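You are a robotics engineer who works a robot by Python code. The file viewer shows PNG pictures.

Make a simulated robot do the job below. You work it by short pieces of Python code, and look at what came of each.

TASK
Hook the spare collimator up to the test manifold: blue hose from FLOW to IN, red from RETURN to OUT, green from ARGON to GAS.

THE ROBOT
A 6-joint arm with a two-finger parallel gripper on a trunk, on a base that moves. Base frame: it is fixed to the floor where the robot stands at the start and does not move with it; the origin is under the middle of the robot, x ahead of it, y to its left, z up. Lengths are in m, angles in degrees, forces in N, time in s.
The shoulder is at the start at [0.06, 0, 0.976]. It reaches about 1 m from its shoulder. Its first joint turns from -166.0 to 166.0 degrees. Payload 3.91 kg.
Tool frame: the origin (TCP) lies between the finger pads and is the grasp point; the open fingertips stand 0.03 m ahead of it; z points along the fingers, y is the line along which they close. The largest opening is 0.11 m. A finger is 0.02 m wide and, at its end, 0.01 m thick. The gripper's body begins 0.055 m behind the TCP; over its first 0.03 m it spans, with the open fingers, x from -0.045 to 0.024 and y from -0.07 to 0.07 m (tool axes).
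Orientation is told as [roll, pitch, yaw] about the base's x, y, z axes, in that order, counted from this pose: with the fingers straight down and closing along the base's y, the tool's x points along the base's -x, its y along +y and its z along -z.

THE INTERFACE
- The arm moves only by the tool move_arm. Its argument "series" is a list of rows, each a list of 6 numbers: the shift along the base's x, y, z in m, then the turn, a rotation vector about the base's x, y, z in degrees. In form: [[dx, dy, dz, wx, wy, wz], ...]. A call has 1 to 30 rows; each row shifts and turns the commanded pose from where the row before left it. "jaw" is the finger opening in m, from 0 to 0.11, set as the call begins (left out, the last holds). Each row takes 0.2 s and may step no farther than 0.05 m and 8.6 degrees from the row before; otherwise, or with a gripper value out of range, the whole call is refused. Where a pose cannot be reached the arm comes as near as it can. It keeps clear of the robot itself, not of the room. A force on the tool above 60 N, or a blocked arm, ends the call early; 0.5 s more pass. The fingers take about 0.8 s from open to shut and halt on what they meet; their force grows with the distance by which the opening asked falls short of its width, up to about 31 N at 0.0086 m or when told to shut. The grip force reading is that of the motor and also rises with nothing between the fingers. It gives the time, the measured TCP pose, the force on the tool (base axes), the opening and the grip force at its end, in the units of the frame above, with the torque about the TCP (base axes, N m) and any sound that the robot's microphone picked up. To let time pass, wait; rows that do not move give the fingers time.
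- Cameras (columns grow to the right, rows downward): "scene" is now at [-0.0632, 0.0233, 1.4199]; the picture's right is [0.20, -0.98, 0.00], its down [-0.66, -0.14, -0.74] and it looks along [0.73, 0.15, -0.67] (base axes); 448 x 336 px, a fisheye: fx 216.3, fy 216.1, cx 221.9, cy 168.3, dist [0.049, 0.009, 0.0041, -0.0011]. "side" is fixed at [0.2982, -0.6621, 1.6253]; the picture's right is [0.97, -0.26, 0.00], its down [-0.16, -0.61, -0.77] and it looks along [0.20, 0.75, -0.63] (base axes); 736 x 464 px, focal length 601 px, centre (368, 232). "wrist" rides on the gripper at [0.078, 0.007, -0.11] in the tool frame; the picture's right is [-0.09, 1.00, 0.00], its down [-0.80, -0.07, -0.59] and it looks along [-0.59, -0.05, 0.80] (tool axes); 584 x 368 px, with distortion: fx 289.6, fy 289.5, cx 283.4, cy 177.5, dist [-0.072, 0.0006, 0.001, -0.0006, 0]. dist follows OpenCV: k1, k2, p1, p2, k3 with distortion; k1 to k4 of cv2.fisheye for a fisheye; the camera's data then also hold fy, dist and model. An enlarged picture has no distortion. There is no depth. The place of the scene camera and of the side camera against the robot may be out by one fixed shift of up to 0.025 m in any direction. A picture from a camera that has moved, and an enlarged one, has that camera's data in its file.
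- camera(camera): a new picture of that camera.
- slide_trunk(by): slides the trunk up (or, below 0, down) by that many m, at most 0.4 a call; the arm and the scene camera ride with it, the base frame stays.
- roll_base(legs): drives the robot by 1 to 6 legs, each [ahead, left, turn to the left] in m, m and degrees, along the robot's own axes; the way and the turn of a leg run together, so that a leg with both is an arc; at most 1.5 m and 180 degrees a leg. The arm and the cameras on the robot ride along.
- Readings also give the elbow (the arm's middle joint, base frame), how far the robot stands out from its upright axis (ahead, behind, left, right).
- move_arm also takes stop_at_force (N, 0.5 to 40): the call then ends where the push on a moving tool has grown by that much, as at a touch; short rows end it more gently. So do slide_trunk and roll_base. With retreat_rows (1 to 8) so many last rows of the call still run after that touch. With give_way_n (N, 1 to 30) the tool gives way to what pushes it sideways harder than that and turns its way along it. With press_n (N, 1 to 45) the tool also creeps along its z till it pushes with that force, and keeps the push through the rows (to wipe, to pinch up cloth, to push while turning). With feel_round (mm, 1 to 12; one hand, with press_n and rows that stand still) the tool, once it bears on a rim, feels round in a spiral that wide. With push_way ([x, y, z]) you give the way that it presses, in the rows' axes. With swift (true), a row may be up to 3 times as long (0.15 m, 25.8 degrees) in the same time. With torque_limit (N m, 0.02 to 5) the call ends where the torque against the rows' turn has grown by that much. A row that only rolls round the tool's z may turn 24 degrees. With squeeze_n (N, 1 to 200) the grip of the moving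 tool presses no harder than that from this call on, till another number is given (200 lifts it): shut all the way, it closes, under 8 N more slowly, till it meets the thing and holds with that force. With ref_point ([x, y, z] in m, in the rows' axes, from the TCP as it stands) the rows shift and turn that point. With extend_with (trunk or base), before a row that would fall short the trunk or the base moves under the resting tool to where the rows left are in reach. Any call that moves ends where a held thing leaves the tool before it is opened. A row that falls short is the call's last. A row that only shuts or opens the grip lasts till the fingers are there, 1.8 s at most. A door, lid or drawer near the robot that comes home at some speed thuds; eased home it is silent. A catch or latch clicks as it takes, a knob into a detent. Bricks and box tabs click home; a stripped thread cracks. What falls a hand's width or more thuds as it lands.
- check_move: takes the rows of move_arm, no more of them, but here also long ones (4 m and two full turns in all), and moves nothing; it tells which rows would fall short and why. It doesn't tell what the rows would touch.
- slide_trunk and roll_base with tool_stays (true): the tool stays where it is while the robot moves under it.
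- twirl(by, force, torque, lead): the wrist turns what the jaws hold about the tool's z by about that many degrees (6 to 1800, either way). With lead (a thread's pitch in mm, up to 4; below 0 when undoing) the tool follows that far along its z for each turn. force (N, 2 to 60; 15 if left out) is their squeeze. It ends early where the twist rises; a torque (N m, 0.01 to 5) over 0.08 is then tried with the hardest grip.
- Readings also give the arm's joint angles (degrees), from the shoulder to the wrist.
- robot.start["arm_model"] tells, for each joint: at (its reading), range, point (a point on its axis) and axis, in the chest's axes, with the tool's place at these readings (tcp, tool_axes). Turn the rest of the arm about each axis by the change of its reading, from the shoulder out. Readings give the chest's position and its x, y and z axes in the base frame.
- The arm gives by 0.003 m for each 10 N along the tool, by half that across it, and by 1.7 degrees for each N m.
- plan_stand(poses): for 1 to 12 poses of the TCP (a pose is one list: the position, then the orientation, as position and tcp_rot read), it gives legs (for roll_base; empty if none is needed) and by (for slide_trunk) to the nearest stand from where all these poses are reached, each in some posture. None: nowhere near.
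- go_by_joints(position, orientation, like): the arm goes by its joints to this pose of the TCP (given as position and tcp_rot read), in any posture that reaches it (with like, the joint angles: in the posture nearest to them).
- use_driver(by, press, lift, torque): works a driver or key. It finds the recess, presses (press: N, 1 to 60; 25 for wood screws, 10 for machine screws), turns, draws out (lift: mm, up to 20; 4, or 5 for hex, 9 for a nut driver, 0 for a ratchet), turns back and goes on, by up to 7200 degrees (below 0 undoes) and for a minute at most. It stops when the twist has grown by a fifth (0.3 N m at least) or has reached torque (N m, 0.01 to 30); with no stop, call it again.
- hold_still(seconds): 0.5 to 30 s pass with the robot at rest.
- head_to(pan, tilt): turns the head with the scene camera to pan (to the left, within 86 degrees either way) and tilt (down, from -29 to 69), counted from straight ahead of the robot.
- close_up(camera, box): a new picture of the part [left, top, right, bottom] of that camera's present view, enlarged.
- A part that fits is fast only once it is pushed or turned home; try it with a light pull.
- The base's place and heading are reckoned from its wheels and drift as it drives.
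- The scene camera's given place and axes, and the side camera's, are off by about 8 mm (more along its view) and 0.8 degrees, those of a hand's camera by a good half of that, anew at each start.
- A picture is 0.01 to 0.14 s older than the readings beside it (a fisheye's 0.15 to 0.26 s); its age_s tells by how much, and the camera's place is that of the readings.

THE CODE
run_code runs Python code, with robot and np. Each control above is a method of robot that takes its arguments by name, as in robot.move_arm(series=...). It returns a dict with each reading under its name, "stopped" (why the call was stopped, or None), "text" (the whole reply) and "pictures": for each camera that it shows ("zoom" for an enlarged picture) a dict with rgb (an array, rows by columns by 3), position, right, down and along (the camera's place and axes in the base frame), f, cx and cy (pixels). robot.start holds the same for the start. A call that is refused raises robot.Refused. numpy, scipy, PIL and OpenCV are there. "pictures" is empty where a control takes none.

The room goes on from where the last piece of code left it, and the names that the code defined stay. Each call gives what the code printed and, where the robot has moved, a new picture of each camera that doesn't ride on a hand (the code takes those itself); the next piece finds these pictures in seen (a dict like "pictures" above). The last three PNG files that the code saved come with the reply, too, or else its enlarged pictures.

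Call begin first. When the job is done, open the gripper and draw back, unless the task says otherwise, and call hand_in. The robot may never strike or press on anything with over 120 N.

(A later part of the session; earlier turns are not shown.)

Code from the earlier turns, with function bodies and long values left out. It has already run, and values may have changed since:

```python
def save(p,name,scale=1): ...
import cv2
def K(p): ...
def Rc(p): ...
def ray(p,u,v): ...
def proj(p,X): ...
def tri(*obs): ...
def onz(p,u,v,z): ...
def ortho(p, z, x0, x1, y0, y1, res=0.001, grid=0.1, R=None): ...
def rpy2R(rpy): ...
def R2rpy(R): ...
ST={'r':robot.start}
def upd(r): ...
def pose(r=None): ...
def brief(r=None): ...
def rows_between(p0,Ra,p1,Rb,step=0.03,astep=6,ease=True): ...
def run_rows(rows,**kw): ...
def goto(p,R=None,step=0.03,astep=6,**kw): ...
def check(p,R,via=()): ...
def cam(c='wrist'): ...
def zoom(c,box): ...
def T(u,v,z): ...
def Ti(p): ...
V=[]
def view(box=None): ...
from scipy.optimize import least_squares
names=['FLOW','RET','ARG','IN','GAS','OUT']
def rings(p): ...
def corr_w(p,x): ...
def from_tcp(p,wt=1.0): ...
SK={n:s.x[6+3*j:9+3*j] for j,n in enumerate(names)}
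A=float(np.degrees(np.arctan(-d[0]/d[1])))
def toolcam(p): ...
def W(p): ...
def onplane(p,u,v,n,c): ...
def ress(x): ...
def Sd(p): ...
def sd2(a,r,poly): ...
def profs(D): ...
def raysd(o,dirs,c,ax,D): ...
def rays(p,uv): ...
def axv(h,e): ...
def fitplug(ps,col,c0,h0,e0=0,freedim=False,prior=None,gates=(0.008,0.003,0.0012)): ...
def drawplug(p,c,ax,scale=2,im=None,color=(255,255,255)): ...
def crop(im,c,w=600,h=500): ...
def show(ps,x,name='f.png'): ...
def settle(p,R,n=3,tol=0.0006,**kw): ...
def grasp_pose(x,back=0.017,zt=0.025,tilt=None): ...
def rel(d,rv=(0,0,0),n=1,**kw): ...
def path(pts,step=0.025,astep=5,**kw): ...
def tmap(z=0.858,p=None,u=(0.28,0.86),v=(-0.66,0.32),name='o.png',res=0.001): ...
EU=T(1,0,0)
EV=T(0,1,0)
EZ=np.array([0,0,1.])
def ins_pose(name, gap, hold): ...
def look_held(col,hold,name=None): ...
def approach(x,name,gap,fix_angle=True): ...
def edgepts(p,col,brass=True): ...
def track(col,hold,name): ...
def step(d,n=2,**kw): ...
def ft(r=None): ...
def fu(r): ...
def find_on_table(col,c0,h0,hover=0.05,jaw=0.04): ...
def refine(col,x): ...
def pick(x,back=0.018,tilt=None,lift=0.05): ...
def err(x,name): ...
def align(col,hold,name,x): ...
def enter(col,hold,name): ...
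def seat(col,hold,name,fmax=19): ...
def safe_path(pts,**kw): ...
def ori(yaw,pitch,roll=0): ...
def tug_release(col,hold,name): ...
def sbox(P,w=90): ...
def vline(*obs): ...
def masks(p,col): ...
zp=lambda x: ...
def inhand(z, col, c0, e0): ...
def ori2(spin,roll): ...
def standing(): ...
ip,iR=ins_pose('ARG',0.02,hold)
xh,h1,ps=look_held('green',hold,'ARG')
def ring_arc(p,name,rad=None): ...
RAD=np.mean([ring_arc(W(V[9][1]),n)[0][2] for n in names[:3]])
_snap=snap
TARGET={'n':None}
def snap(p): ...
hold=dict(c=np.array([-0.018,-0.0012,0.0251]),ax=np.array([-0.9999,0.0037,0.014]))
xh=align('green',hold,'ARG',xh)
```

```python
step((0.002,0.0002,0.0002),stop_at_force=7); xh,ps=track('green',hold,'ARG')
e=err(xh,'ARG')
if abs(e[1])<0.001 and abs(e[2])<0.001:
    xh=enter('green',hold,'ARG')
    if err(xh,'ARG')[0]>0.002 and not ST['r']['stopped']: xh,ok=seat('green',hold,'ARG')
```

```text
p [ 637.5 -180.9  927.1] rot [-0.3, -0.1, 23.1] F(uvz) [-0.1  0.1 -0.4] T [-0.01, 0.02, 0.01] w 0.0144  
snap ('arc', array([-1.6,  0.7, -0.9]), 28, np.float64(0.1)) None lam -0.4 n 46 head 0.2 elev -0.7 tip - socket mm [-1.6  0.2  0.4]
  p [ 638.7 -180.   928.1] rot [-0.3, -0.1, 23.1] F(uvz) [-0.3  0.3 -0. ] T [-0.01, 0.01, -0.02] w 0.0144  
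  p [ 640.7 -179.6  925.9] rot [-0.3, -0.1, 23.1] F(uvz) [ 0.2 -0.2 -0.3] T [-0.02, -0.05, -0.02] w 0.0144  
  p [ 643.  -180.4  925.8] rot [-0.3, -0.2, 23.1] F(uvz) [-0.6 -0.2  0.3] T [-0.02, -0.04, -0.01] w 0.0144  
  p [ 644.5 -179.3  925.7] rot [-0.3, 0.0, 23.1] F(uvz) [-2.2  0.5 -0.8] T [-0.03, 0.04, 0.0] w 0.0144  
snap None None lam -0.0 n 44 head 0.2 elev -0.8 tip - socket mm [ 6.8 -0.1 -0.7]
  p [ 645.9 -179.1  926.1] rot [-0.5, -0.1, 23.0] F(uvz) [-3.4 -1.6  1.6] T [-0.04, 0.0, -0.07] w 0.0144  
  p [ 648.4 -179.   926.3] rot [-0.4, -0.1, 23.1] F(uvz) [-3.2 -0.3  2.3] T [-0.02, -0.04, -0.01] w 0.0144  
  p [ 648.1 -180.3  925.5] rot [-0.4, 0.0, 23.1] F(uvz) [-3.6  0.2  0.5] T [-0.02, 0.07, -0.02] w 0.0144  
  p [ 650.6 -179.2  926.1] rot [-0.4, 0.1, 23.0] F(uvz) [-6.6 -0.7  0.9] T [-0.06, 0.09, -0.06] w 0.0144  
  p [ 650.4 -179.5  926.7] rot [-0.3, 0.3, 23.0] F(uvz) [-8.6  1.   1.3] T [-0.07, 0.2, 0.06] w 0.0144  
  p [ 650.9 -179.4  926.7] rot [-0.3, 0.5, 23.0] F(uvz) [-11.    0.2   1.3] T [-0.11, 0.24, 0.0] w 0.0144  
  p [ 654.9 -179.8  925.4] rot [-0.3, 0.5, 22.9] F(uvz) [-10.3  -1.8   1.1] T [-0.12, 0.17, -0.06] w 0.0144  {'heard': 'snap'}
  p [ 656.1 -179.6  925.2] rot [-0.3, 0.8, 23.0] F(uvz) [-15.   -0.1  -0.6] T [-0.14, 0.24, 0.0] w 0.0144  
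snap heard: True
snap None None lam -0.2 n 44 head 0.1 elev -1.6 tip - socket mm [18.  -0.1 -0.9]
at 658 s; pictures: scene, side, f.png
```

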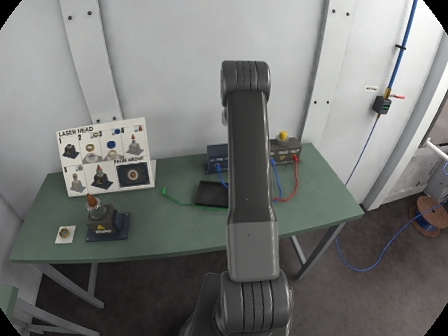

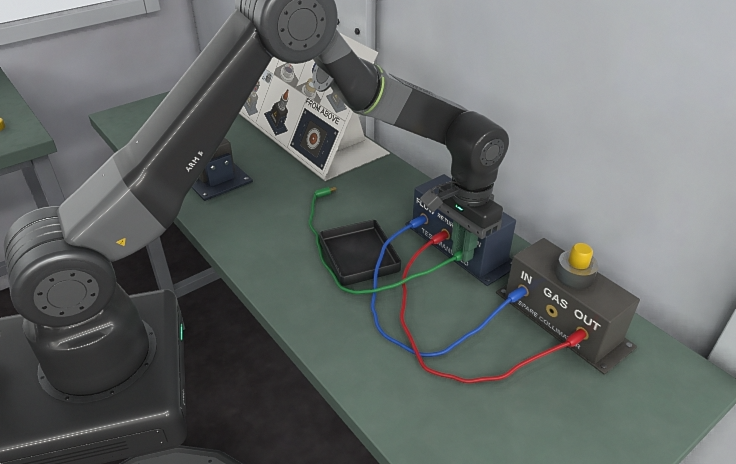

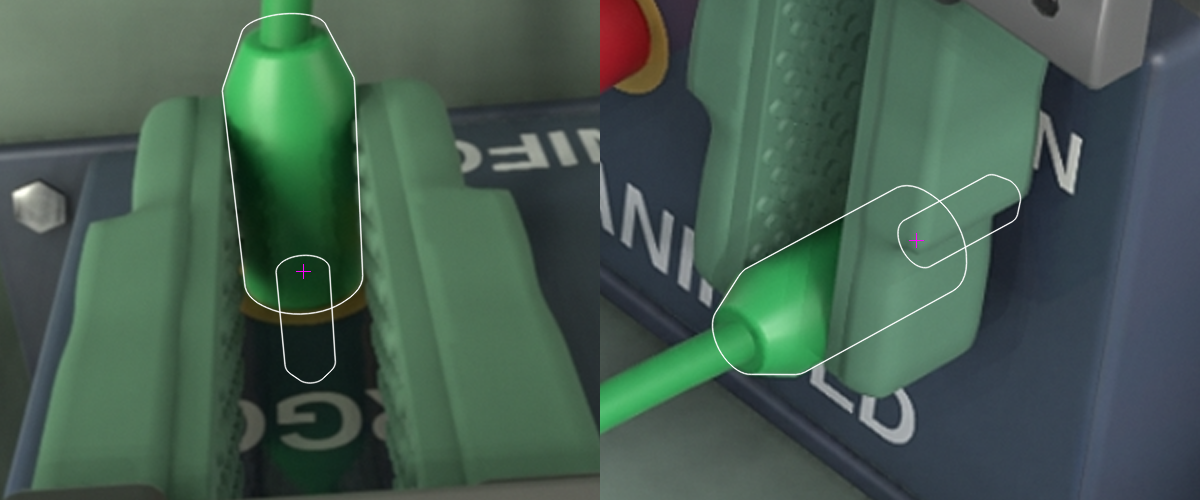

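```python
if tug_release('green',hold,'ARG'):
    save(zoom('side',sbox(SK['RET'],120)),'a.png')
    zs=Sd(zoom('side',sbox(T(0.615,0.19,0.858),100)))
    xg=fitplug([zs],'green',T(0.614,0.187,0.858),A-4,prior=zp)
    gp,gR=grasp_pose(xg,0.018,tilt=20); print(Ti(gp))
    r=safe_path([(T(0.55,0.05,1.06),[0,-20,20]),(gp+T(-0.015,0,0.10),gR),(gp+[0,0,0.035],gR)],jaw=0.036,step=0.02)
    p,z=view([190,50,390,210]); zs=zoom('side',sbox(xg[:3],100)); ps=[W(z),Sd(zs)]
    xg=fitplug(ps,'green',xg[:3],xg[3],prior=zp,gates=(0.004,0.002,0.001)); show(ps,xg)
```

```text
p [ 656.  -179.5  925.2] rot [-0.3, 0.6, 23.0] F(uvz) [-11.5  -0.8  -1. ] T [-0.16, 0.24, -0.04] w 0.0144  
  p [ 655.8 -179.5  925. ] rot [-0.4, 0.1, 23.1] F(uvz) [-3.4 -0.7 -1.7] T [-0.04, 0.13, 0.0] w 0.0144  
  p [ 655.8 -179.5  924.9] rot [-0.4, 0.0, 23.2] F(uvz) [-0.  -0.8 -3. ] T [-0.04, 0.05, 0.0] w 0.0144  
  p [ 655.7 -179.6  924.9] rot [-0.4, -0.1, 23.2] F(uvz) [ 0.   0.9 -0.7] T [0.03, 0.03, 0.02] w 0.0144  
  p [ 655.7 -179.5  924.8] rot [-0.4, -0.2, 23.1] F(uvz) [ 2.8 -0.4 -1. ] T [0.0, 0.01, -0.03] w 0.0144  
snap None None lam -0.2 n 45 head 0.2 elev -0.6 tip - socket mm [17.6 -0.1 -0.7]
  p [ 655.7 -179.5  924.8] rot [-0.4, -0.2, 23.1] F(uvz) [ 2.7 -0.7 -1. ] T [-0.02, -0.03, 0.02] w 0.0144  
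  p [ 654.3 -181.   925.7] rot [-0.4, -0.2, 23.6] F(uvz) [ 1.  -0.  -0.3] T [-0.01, 0.0, -0.03] w 0.0357  
  p [ 592.9 -180.7 1032.5] rot [-0.4, -0.3, 23.6] F(uvz) [-0.  -0.1  0.6] T [0.02, 0.04, -0.03] w 0.0357  
fit n [174] rms mm 0.45 c [0.4932 0.4083 0.858 ] T [0.6138 0.1824 0.858 ] head 13.5 elev -0.0 
[0.5876 0.1868 0.8815]
  p [590.3 185.7 913.6] rot [0.2, -19.8, 13.5] F(uvz) [-0.  -0.3  0. ] T [0.01, -0.02, -0.01] w 0.0357  
fit n [169, 149] rms mm 3.92 c [0.4929 0.4047 0.8603] T [0.6121 0.1792 0.8603] head 13.1 elev -0.0
at 675 s; pictures: scene, side, a.png, f.png
```

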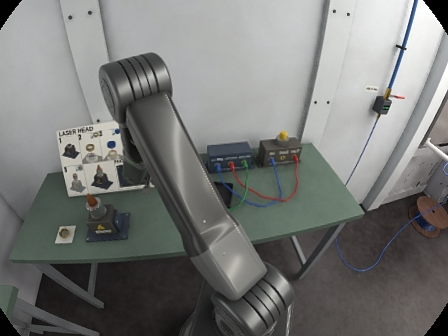

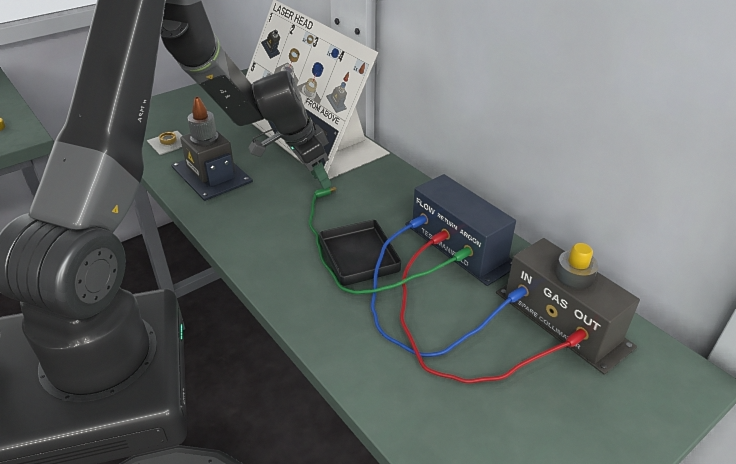

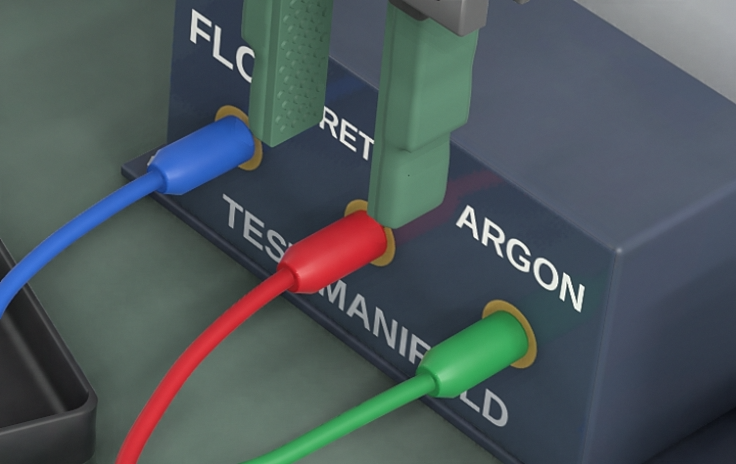

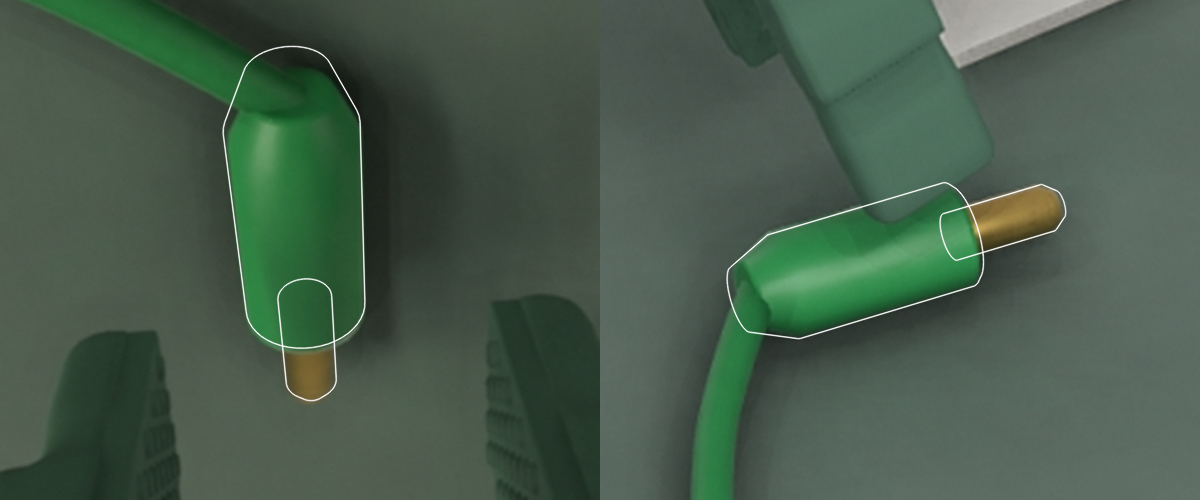

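```python
p,z=view([190,50,390,210]); zs=zoom('side',sbox(xg[:3],100)); ps=[W(z),Sd(zs)]
xa=fitplug(ps,'green',xg[:3],xg[3],gates=(0.004,0.002,0.001)); show(ps,xa)
xb_=fitplug(ps[:1],'green',xg[:3],xg[3],prior=lambda x:np.array([(x[2]-0.858)*3000,x[4]*1.0]),gates=(0.004,0.002,0.001)); show(ps,xb_,'g.png')
save(zs,'b.png')
```

```text
fit n [170, 143] rms mm 0.41 c [0.4927 0.4045 0.8607] T [0.6118 0.1791 0.8607] head 12.9 elev -0.2 
fit n [181] rms mm 0.39 c [0.4972 0.4054 0.8567] T [0.6163 0.1782 0.8567] head 12.5 elev 0.0
at 676 s; pictures: scene, side, f.png, g.png, b.png
```

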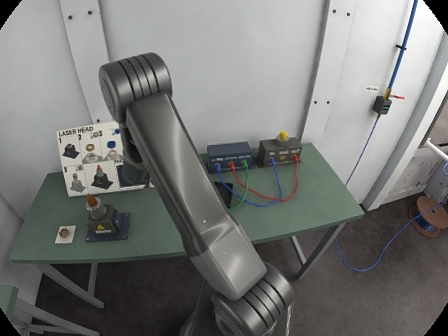

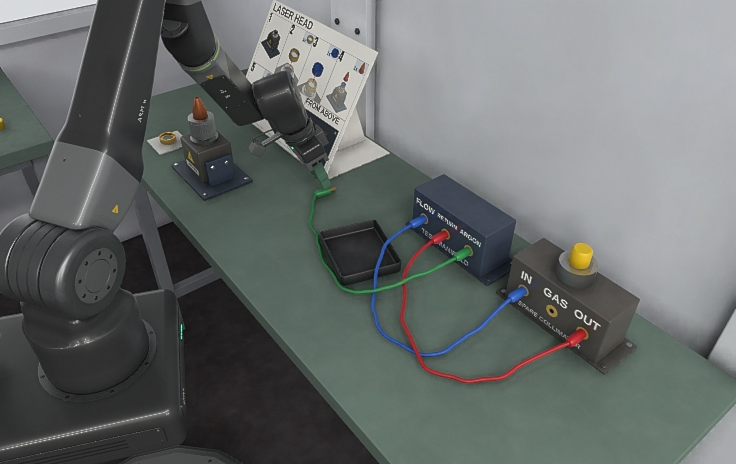

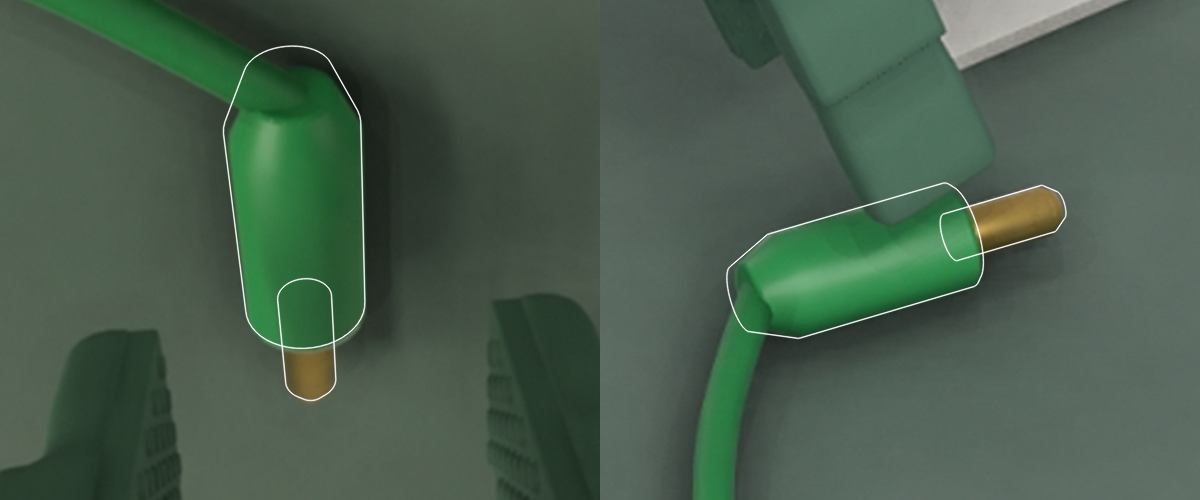

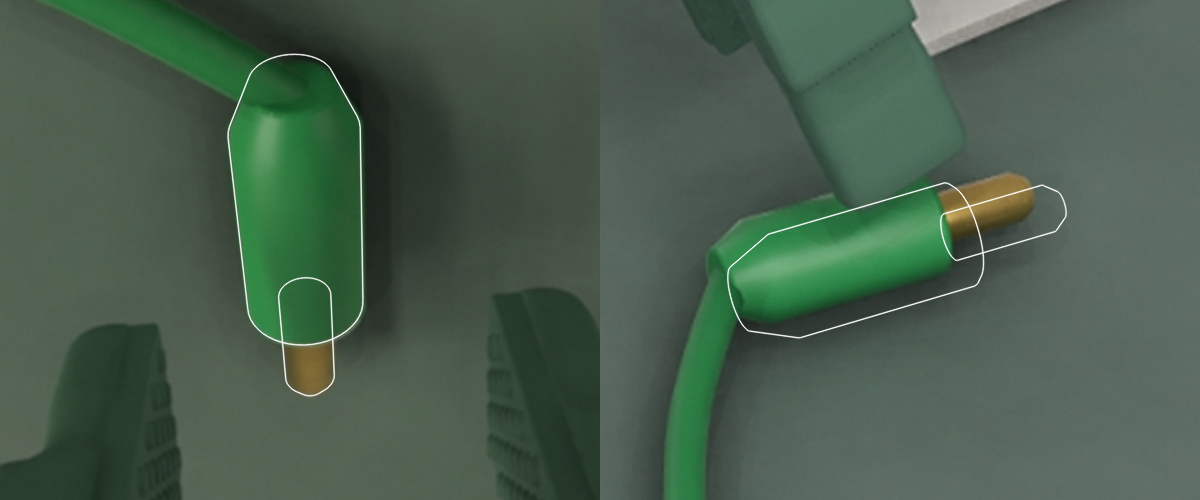

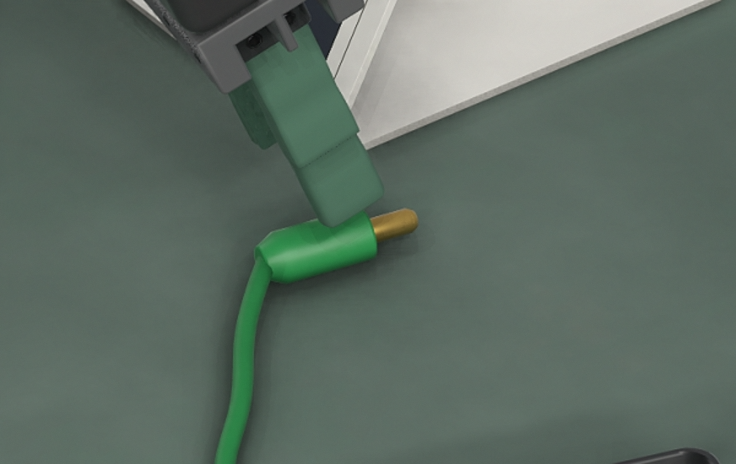

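```python
xg=xb_.copy(); xg[:3]=T(0.6155,0.1784,0.858); xg[3]=12.7
pick(xg,back=0.017,tilt=20)
if 0.013<ST['r']['width']<0.0165:
    r=safe_path([(T(0.56,0.14,1.03),[0,-20,13]),(T(0.53,0.0,1.2),[0,-22,15]),(T(0.52,-0.18,1.29),[0,-30,23])],step=0.012,astep=3)
    save(cam('side'),'a.png')
    r=safe_path([(T(0.53,-0.36,1.2),[0,-24,23]),(T(0.56,-0.40,1.06),[0,-20,23])],step=0.012,astep=3)
    tmap()
```

```text
p [588.8 181.6 882.2] rot [0.0, -20.2, 12.5] F(uvz) [-0.8 -0.1  1. ] T [-0.02, -0.02, 0.02] w 0.0357 stopped in row 11: the force on the tool changed by as much as was asked; the commanded pose now lies on the row's line, as far along as the tool got 
  p [589.2 182.6 883.5] rot [-0.1, -20.1, 12.6] F(uvz) [-0.1 -0.1 -0. ] T [0.02, -0.01, 0.0] w 0.0143  
  p [588.2 184.6 935.2] rot [-0.1, -20.1, 12.6] F(uvz) [ 0.2 -1.1 -1. ] T [-0.02, -0.03, -0.02] w 0.0143  
  p [ 520.4 -180.3 1288.3] rot [0.2, -29.7, 23.1] F(uvz) [-0.5  0.3 -1. ] T [-0.05, -0.01, 0.01] w 0.0143  
  p [ 560.1 -401.9 1060.6] rot [0.1, -20.5, 23.0] F(uvz) [ 0.   0.3 -0.8] T [0.01, 0.0, 0.03] w 0.0143
at 705 s; pictures: scene, side, a.png, o.png
```

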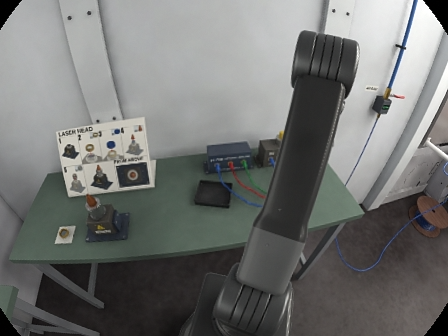

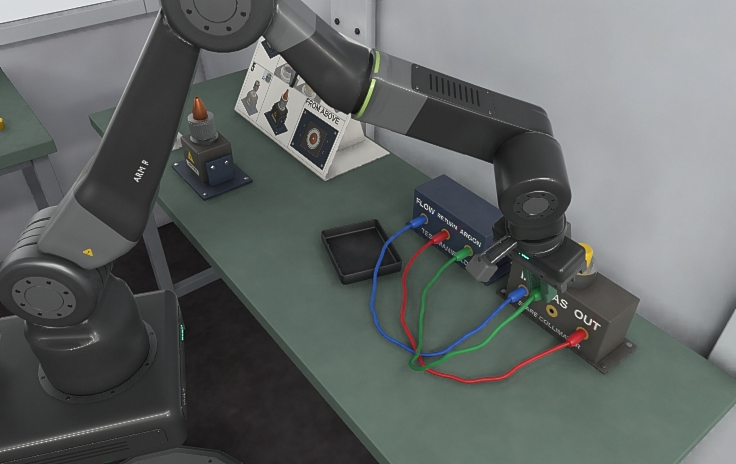

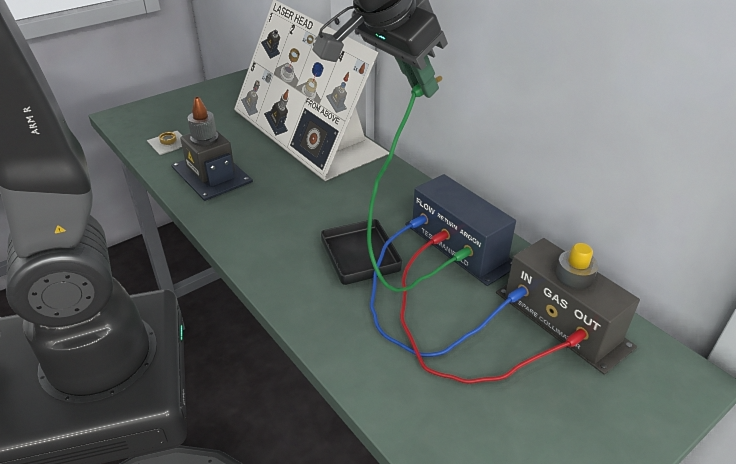

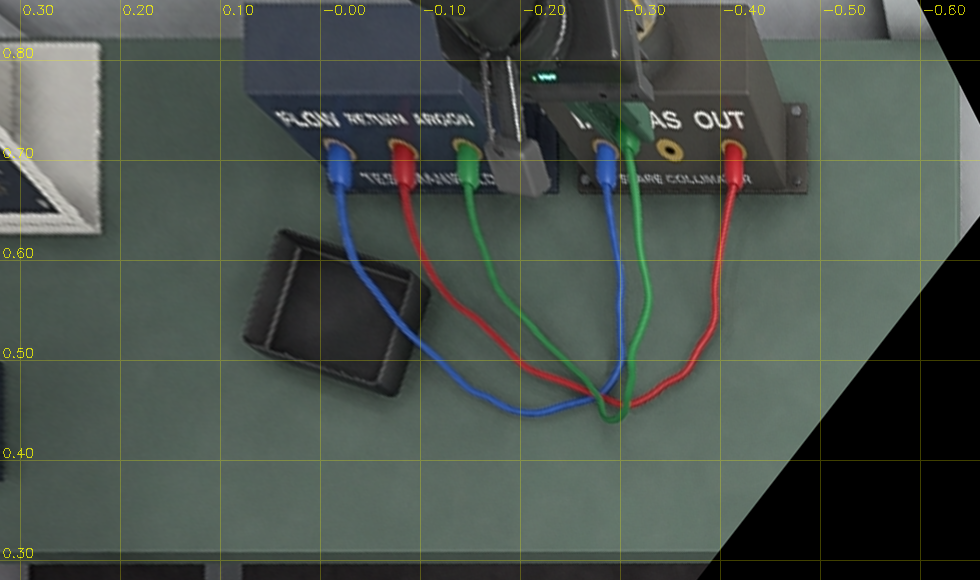

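```python
TARGET['n']='GAS'
hold=dict(c=np.array([-0.0160,-0.001,0.031]),ax=np.array([-0.937,0.0,0.35]))
ip,iR=ins_pose('GAS',0.02,hold); print(Ti(ip))
r=safe_path([(ip+T(-0.015,0,0.04),iR),(ip,iR)],step=0.01,astep=3)
xh,h1,ps=look_held('green',hold,'GAS'); save(ps[0],'a.png'); save(ps[1],'b.png')
```

```text
[ 0.6098 -0.3704  0.9236]
  p [ 611.1 -370.7  920.8] rot [0.1, -20.5, 23.0] F(uvz) [-0.1 -0.5  0.1] T [0.02, 0.01, 0.01] w 0.0143  
snap [-0.7 -0.4 -1.4] None
fit n [180, 73] rms mm 0.33 c [ 0.7305 -0.0928  0.8972] T [ 0.6357 -0.3716  0.8972] head 23.0 elev 0.0 
in tool {'c': array([-0.0162, -0.0013,  0.0312]), 'ax': array([-0.9372, -0.0001,  0.3489])}
tip - socket (u,v,z) mm [-19.9471  -0.2327  -3.0402]
at 709 s; pictures: scene, side, f.png, a.png, b.png
```

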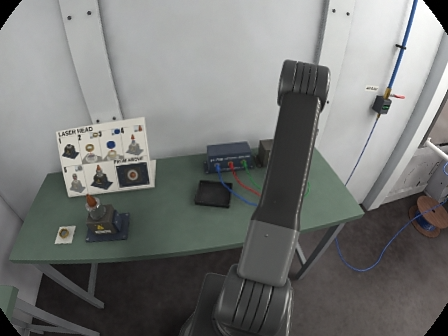

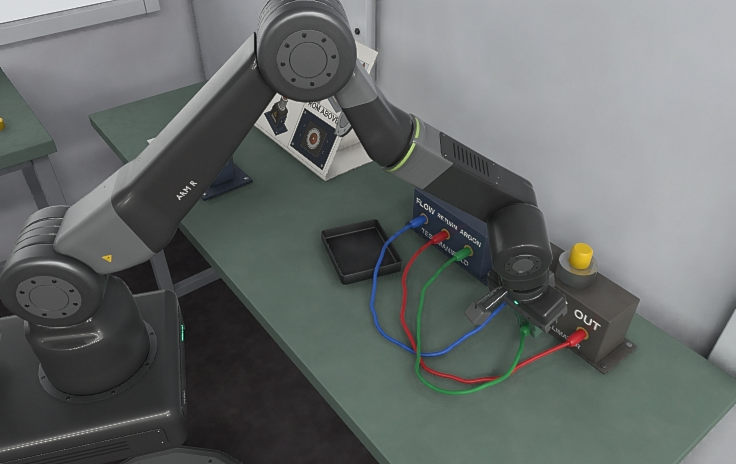

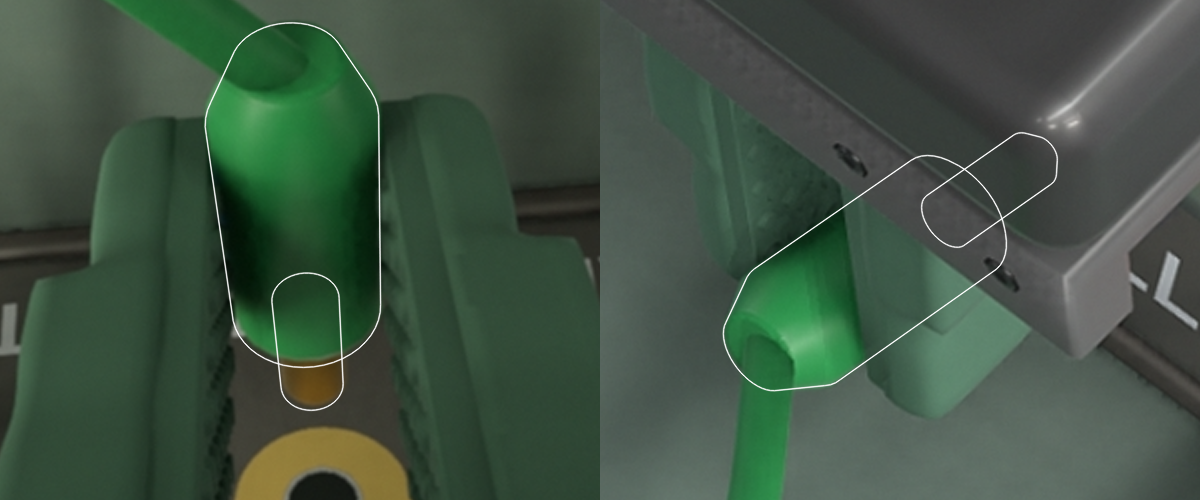

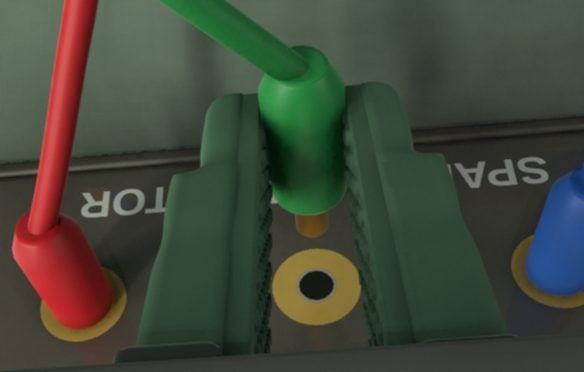

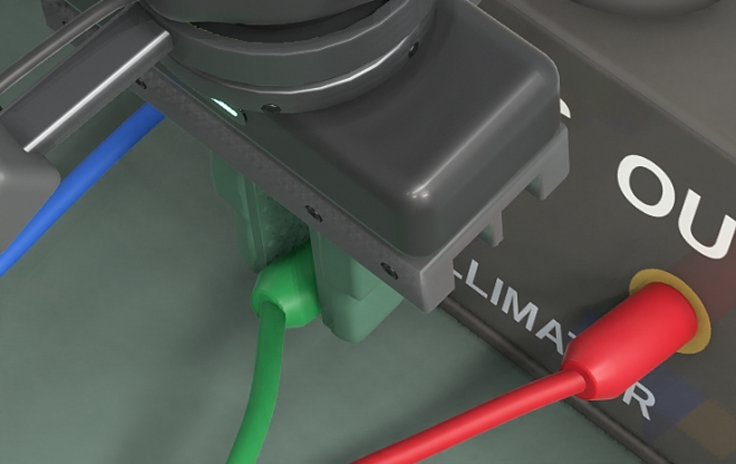

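```python
hold=h1
xh=align('green',hold,'GAS',xh)
step((0.0015,0,0.0001),stop_at_force=7); xh,ps=track('green',hold,'GAS')
e=err(xh,'GAS')
if abs(e[1])<0.001 and abs(e[2])<0.0012:
    xh=enter('green',hold,'GAS')
    if err(xh,'GAS')[0]>0.002 and not ST['r']['stopped']: xh,ok=seat('green',hold,'GAS')
```

```text
snap [-0.5 -0.3 -0.9] None lam -0.6 n 52 head -0.0 elev 0.1 tip - socket mm [-5.4  0.1 -1.9]
snap [-0.7 -1.  -1.6] None lam -0.9 n 55 head -0.0 elev 0.0 tip - socket mm [-5.2 -0.1 -0.3]
  p [ 626.9 -368.9  925.2] rot [0.1, -20.5, 23.0] F(uvz) [ 0.2 -0.2 -0. ] T [0.03, 0.0, 0.0] w 0.0143  
snap ('arc', array([ 0. , -1.7, -0.9]), 19, np.float64(0.06)) None lam 0.2 n 50 head -0.0 elev 0.1 tip - socket mm [-3.5 -0.7  0.1]
  p [ 630.5 -369.8  925.5] rot [0.1, -20.5, 23.0] F(uvz) [-0.1 -0.3  0.1] T [0.03, 0.0, -0.01] w 0.0143  
  p [ 633.2 -369.9  923.4] rot [0.1, -20.5, 23.0] F(uvz) [ 0.  -0.   0.4] T [-0.02, -0.01, -0.01] w 0.0143  
  p [ 633.3 -369.3  924.1] rot [0.1, -20.5, 23.0] F(uvz) [ 0.2 -0.1  0. ] T [0.02, -0.01, -0.01] w 0.0143  
  p [ 635.3 -369.3  924.2] rot [0.0, -20.2, 22.9] F(uvz) [-1.4 -1.6 -3.1] T [-0.09, 0.14, -0.11] w 0.0143  
snap ('arc', array([-0.1, -0.9, -0.6]), 15, np.float64(0.04)) None lam 0.0 n 50 head -0.2 elev -0.2 tip - socket mm [ 5.3 -0.1 -0.2]
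  p [ 637.3 -370.5  924.7] rot [0.2, -20.3, 22.9] F(uvz) [-3.1 -0.9 -1.8] T [-0.05, 0.1, -0.05] w 0.0143  
  p [ 637.8 -371.   925.3] rot [0.0, -20.3, 23.0] F(uvz) [-4.7 -0.5 -0.8] T [-0.05, 0.16, -0.04] w 0.0143  
  p [ 642.1 -369.4  923.9] rot [0.1, -20.2, 23.0] F(uvz) [-2.9 -1.2 -1. ] T [-0.06, 0.07, -0.06] w 0.0143  
  p [ 642.7 -369.4  924. ] rot [0.1, -20.2, 23.0] F(uvz) [-4.1 -1.  -0.7] T [-0.09, 0.11, -0.03] w 0.0143  
  p [ 643.2 -370.8  923.9] rot [0.2, -20.0, 22.9] F(uvz) [-7.4 -0.4  0.1] T [-0.1, 0.18, -0.02] w 0.0143  
  p [ 644.3 -370.9  925.5] rot [0.2, -19.8, 23.1] F(uvz) [-10.7   0.5   0.6] T [-0.02, 0.21, 0.0] w 0.0143  
  p [ 646.6 -370.7  924.7] rot [0.3, -19.9, 23.1] F(uvz) [-10.1   1.    0.4] T [-0.04, 0.2, 0.02] w 0.0143  {'heard': 'snap'}
  p [ 648.7 -370.1  925.3] rot [0.3, -20.0, 23.0] F(uvz) [-10.2   0.6   0.8] T [-0.11, 0.19, 0.02] w 0.0143  
  p [ 648.8 -370.1  925.3] rot [0.3, -19.9, 23.0] F(uvz) [-13.7   0.9   2.6] T [-0.1, 0.24, 0.08] w 0.0143  
  p [ 648.9 -370.1  925.4] rot [0.3, -19.6, 22.8] F(uvz) [-16.1  -0.7   0.4] T [-0.19, 0.3, 0.0] w 0.0143  
snap heard: True
snap None None lam 2.5 n 42 head -0.2 elev -0.8 tip - socket mm [21.  -0.  -0.6]
at 731 s; pictures: scene, side, f.png
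```

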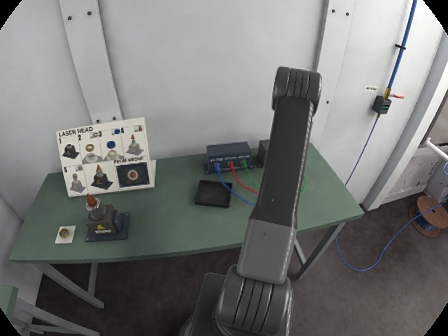

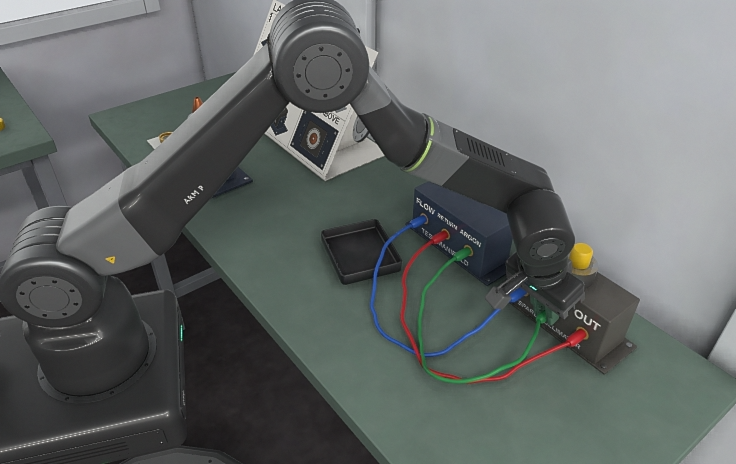

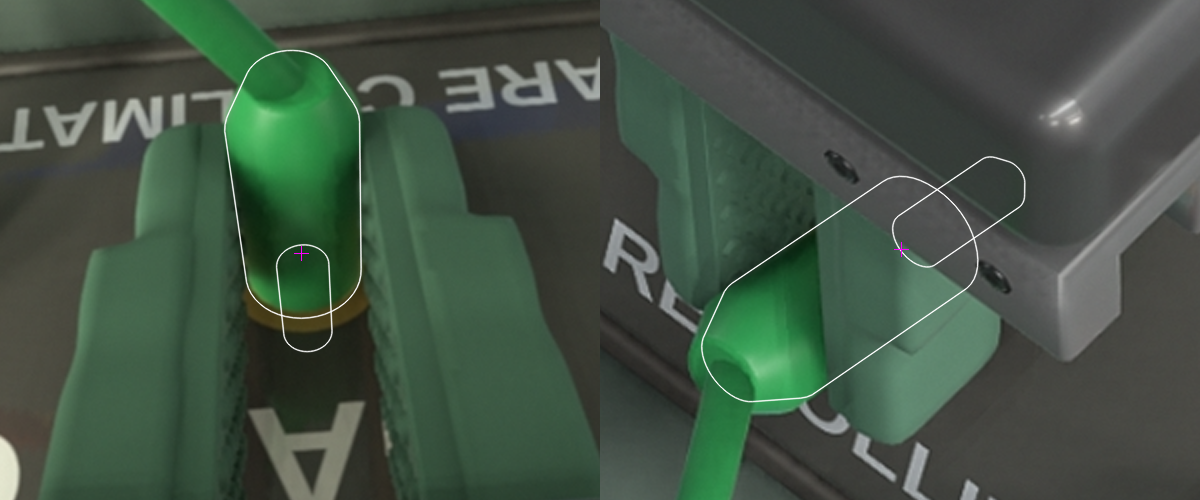

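```python
if tug_release('green',hold,'GAS'):
    r=safe_path([(T(0.60,-0.371,1.10),[0,-5,23])],jaw=0.11,step=0.02)
    p,za=view([150,0,420,170])
    r=safe_path([(T(0.60,-0.12,1.10),[0,-5,23])],step=0.025)
    p,zb=view([150,0,420,170])
    save(np.hstack([za['rgb'],zb['rgb']]),'w.png',1.3)
    r=safe_path([(T(0.45,0.02,1.25),[0,-5,30])],step=0.025)
    upd(robot.hold_still(seconds=3)); ft()
    save(np.hstack([zoom('side',sbox(SK['RET']-0.015*EU,115))['rgb'],zoom('side',sbox(SK['GAS']-0.015*EU,130))['rgb']]),'a.png')
    tmap(v=(-0.66,0.42))
```

```text
p [ 648.9 -370.   925.4] rot [0.2, -19.6, 22.8] F(uvz) [-14.1  -1.2  -1.4] T [-0.16, 0.3, -0.04] w 0.0143  
  p [ 648.7 -369.9  925.3] rot [0.1, -19.9, 22.9] F(uvz) [-6.1 -3.4 -2.1] T [-0.16, 0.24, -0.06] w 0.0143  
  p [ 648.6 -369.9  925.2] rot [0.0, -20.2, 22.9] F(uvz) [-3.2 -2.6 -0.4] T [-0.12, 0.13, -0.07] w 0.0143  
  p [ 648.5 -370.   925.1] rot [0.1, -20.2, 22.9] F(uvz) [-0.3 -0.2 -0.3] T [-0.02, 0.1, 0.01] w 0.0143  
  p [ 648.4 -370.   924.9] rot [0.0, -20.4, 23.0] F(uvz) [ 3.1  0.8 -1.1] T [0.02, -0.02, 0.0] w 0.0143  
snap None None lam 1.6 n 46 head -0.0 elev 0.0 tip - socket mm [20.1 -0.  -0.1]
  p [ 648.5 -370.   925. ] rot [0.2, -20.5, 23.2] F(uvz) [ 1.1  1.2 -0.2] T [0.06, 0.0, 0.01] w 0.0143  
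  p [ 648.3 -370.   924.6] rot [0.2, -20.3, 22.9] F(uvz) [ 0.3 -0.1  0.2] T [0.01, -0.03, -0.03] w 0.0355  
  p [ 589.1 -373.3 1027.4] rot [0.2, -20.7, 23.0] F(uvz) [-0.1 -0.7  0.4] T [-0.02, 0.03, -0.01] w 0.0355  
  p [ 600.  -368.6 1101.8] rot [-0.3, -4.5, 23.1] F(uvz) [-0.1 -0.4 -0.5] T [0.0, -0.01, 0.0] w 0.1101  
  p [ 599.1 -120.4 1098.5] rot [0.1, -4.7, 23.0] F(uvz) [ 0.  -0.4  0.6] T [0.0, 0.02, -0.02] w 0.1101  
  p [ 450.9   21.8 1250.9] rot [-0.4, -5.4, 30.3] F(uvz) [-0.5 -0.3  0.5] T [-0.01, -0.03, 0.08] w 0.1101  
  p [ 450.6   21.7 1251.1] rot [-0.3, -5.4, 30.3] F(uvz) [ 0.2 -0.   0. ] T [0.05, -0.03, 0.01] w 0.1101
at 754 s; pictures: scene, side, w.png, a.png, o.png
```

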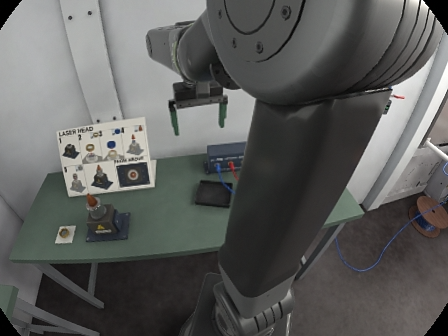

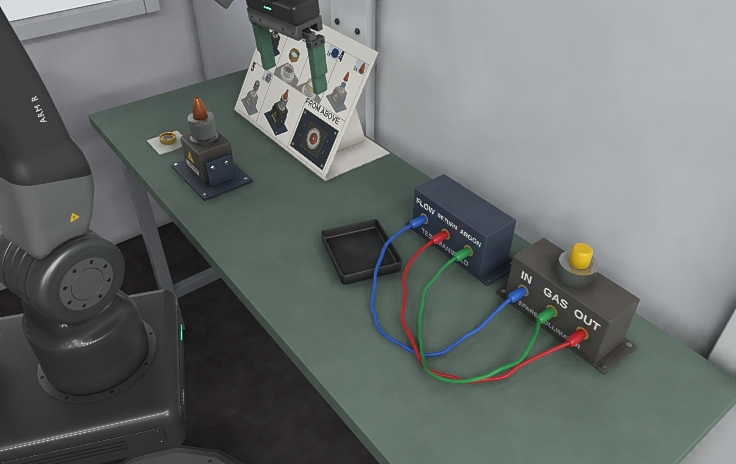

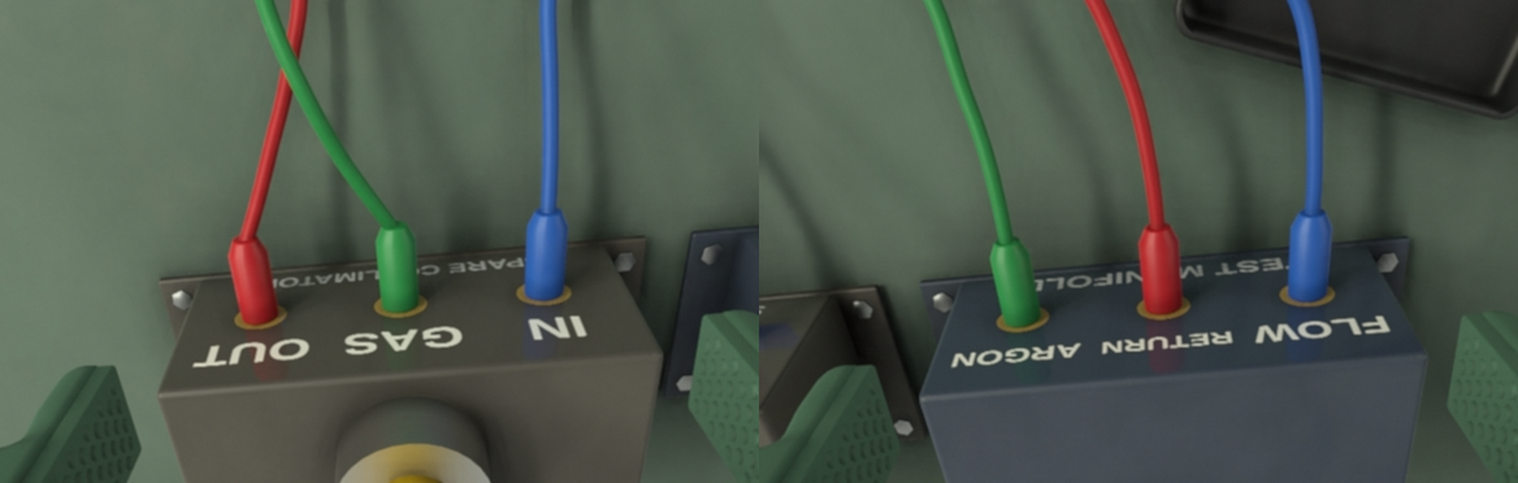

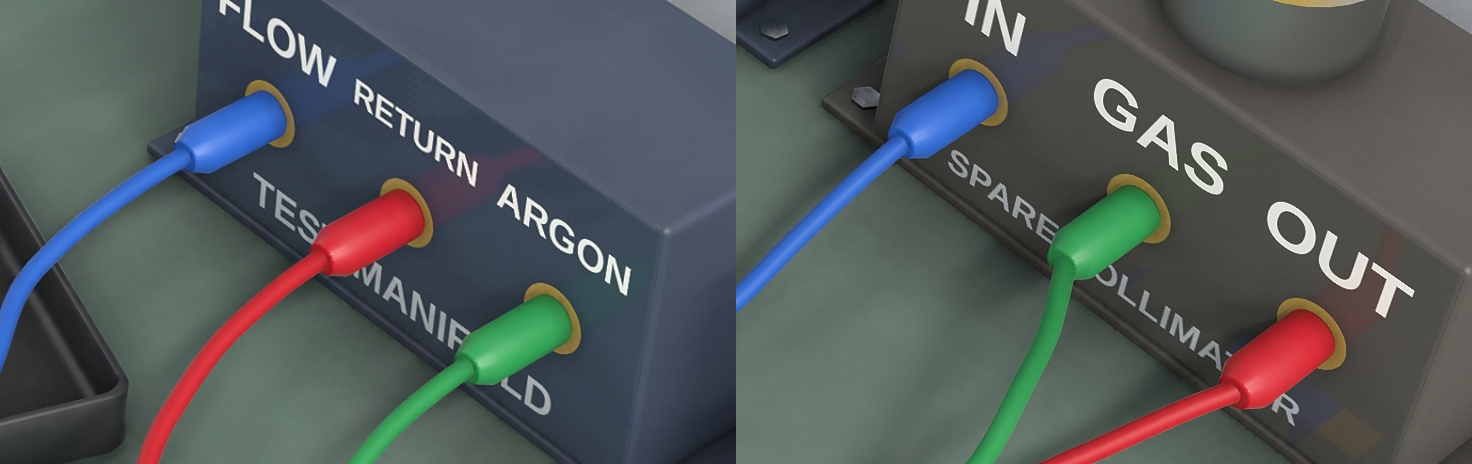

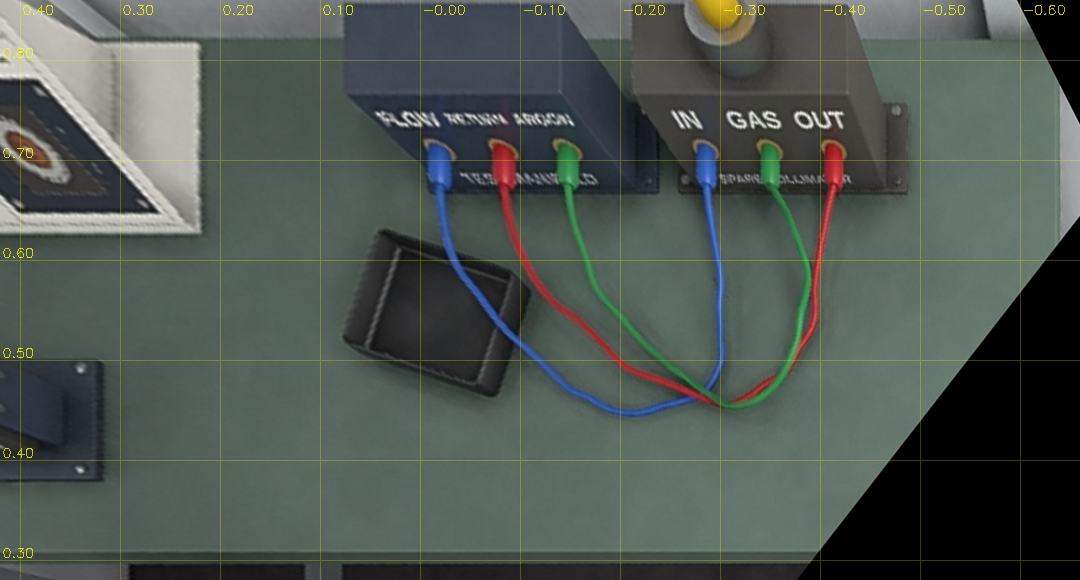

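Request:
hand_in()

```text
Handed in.
```

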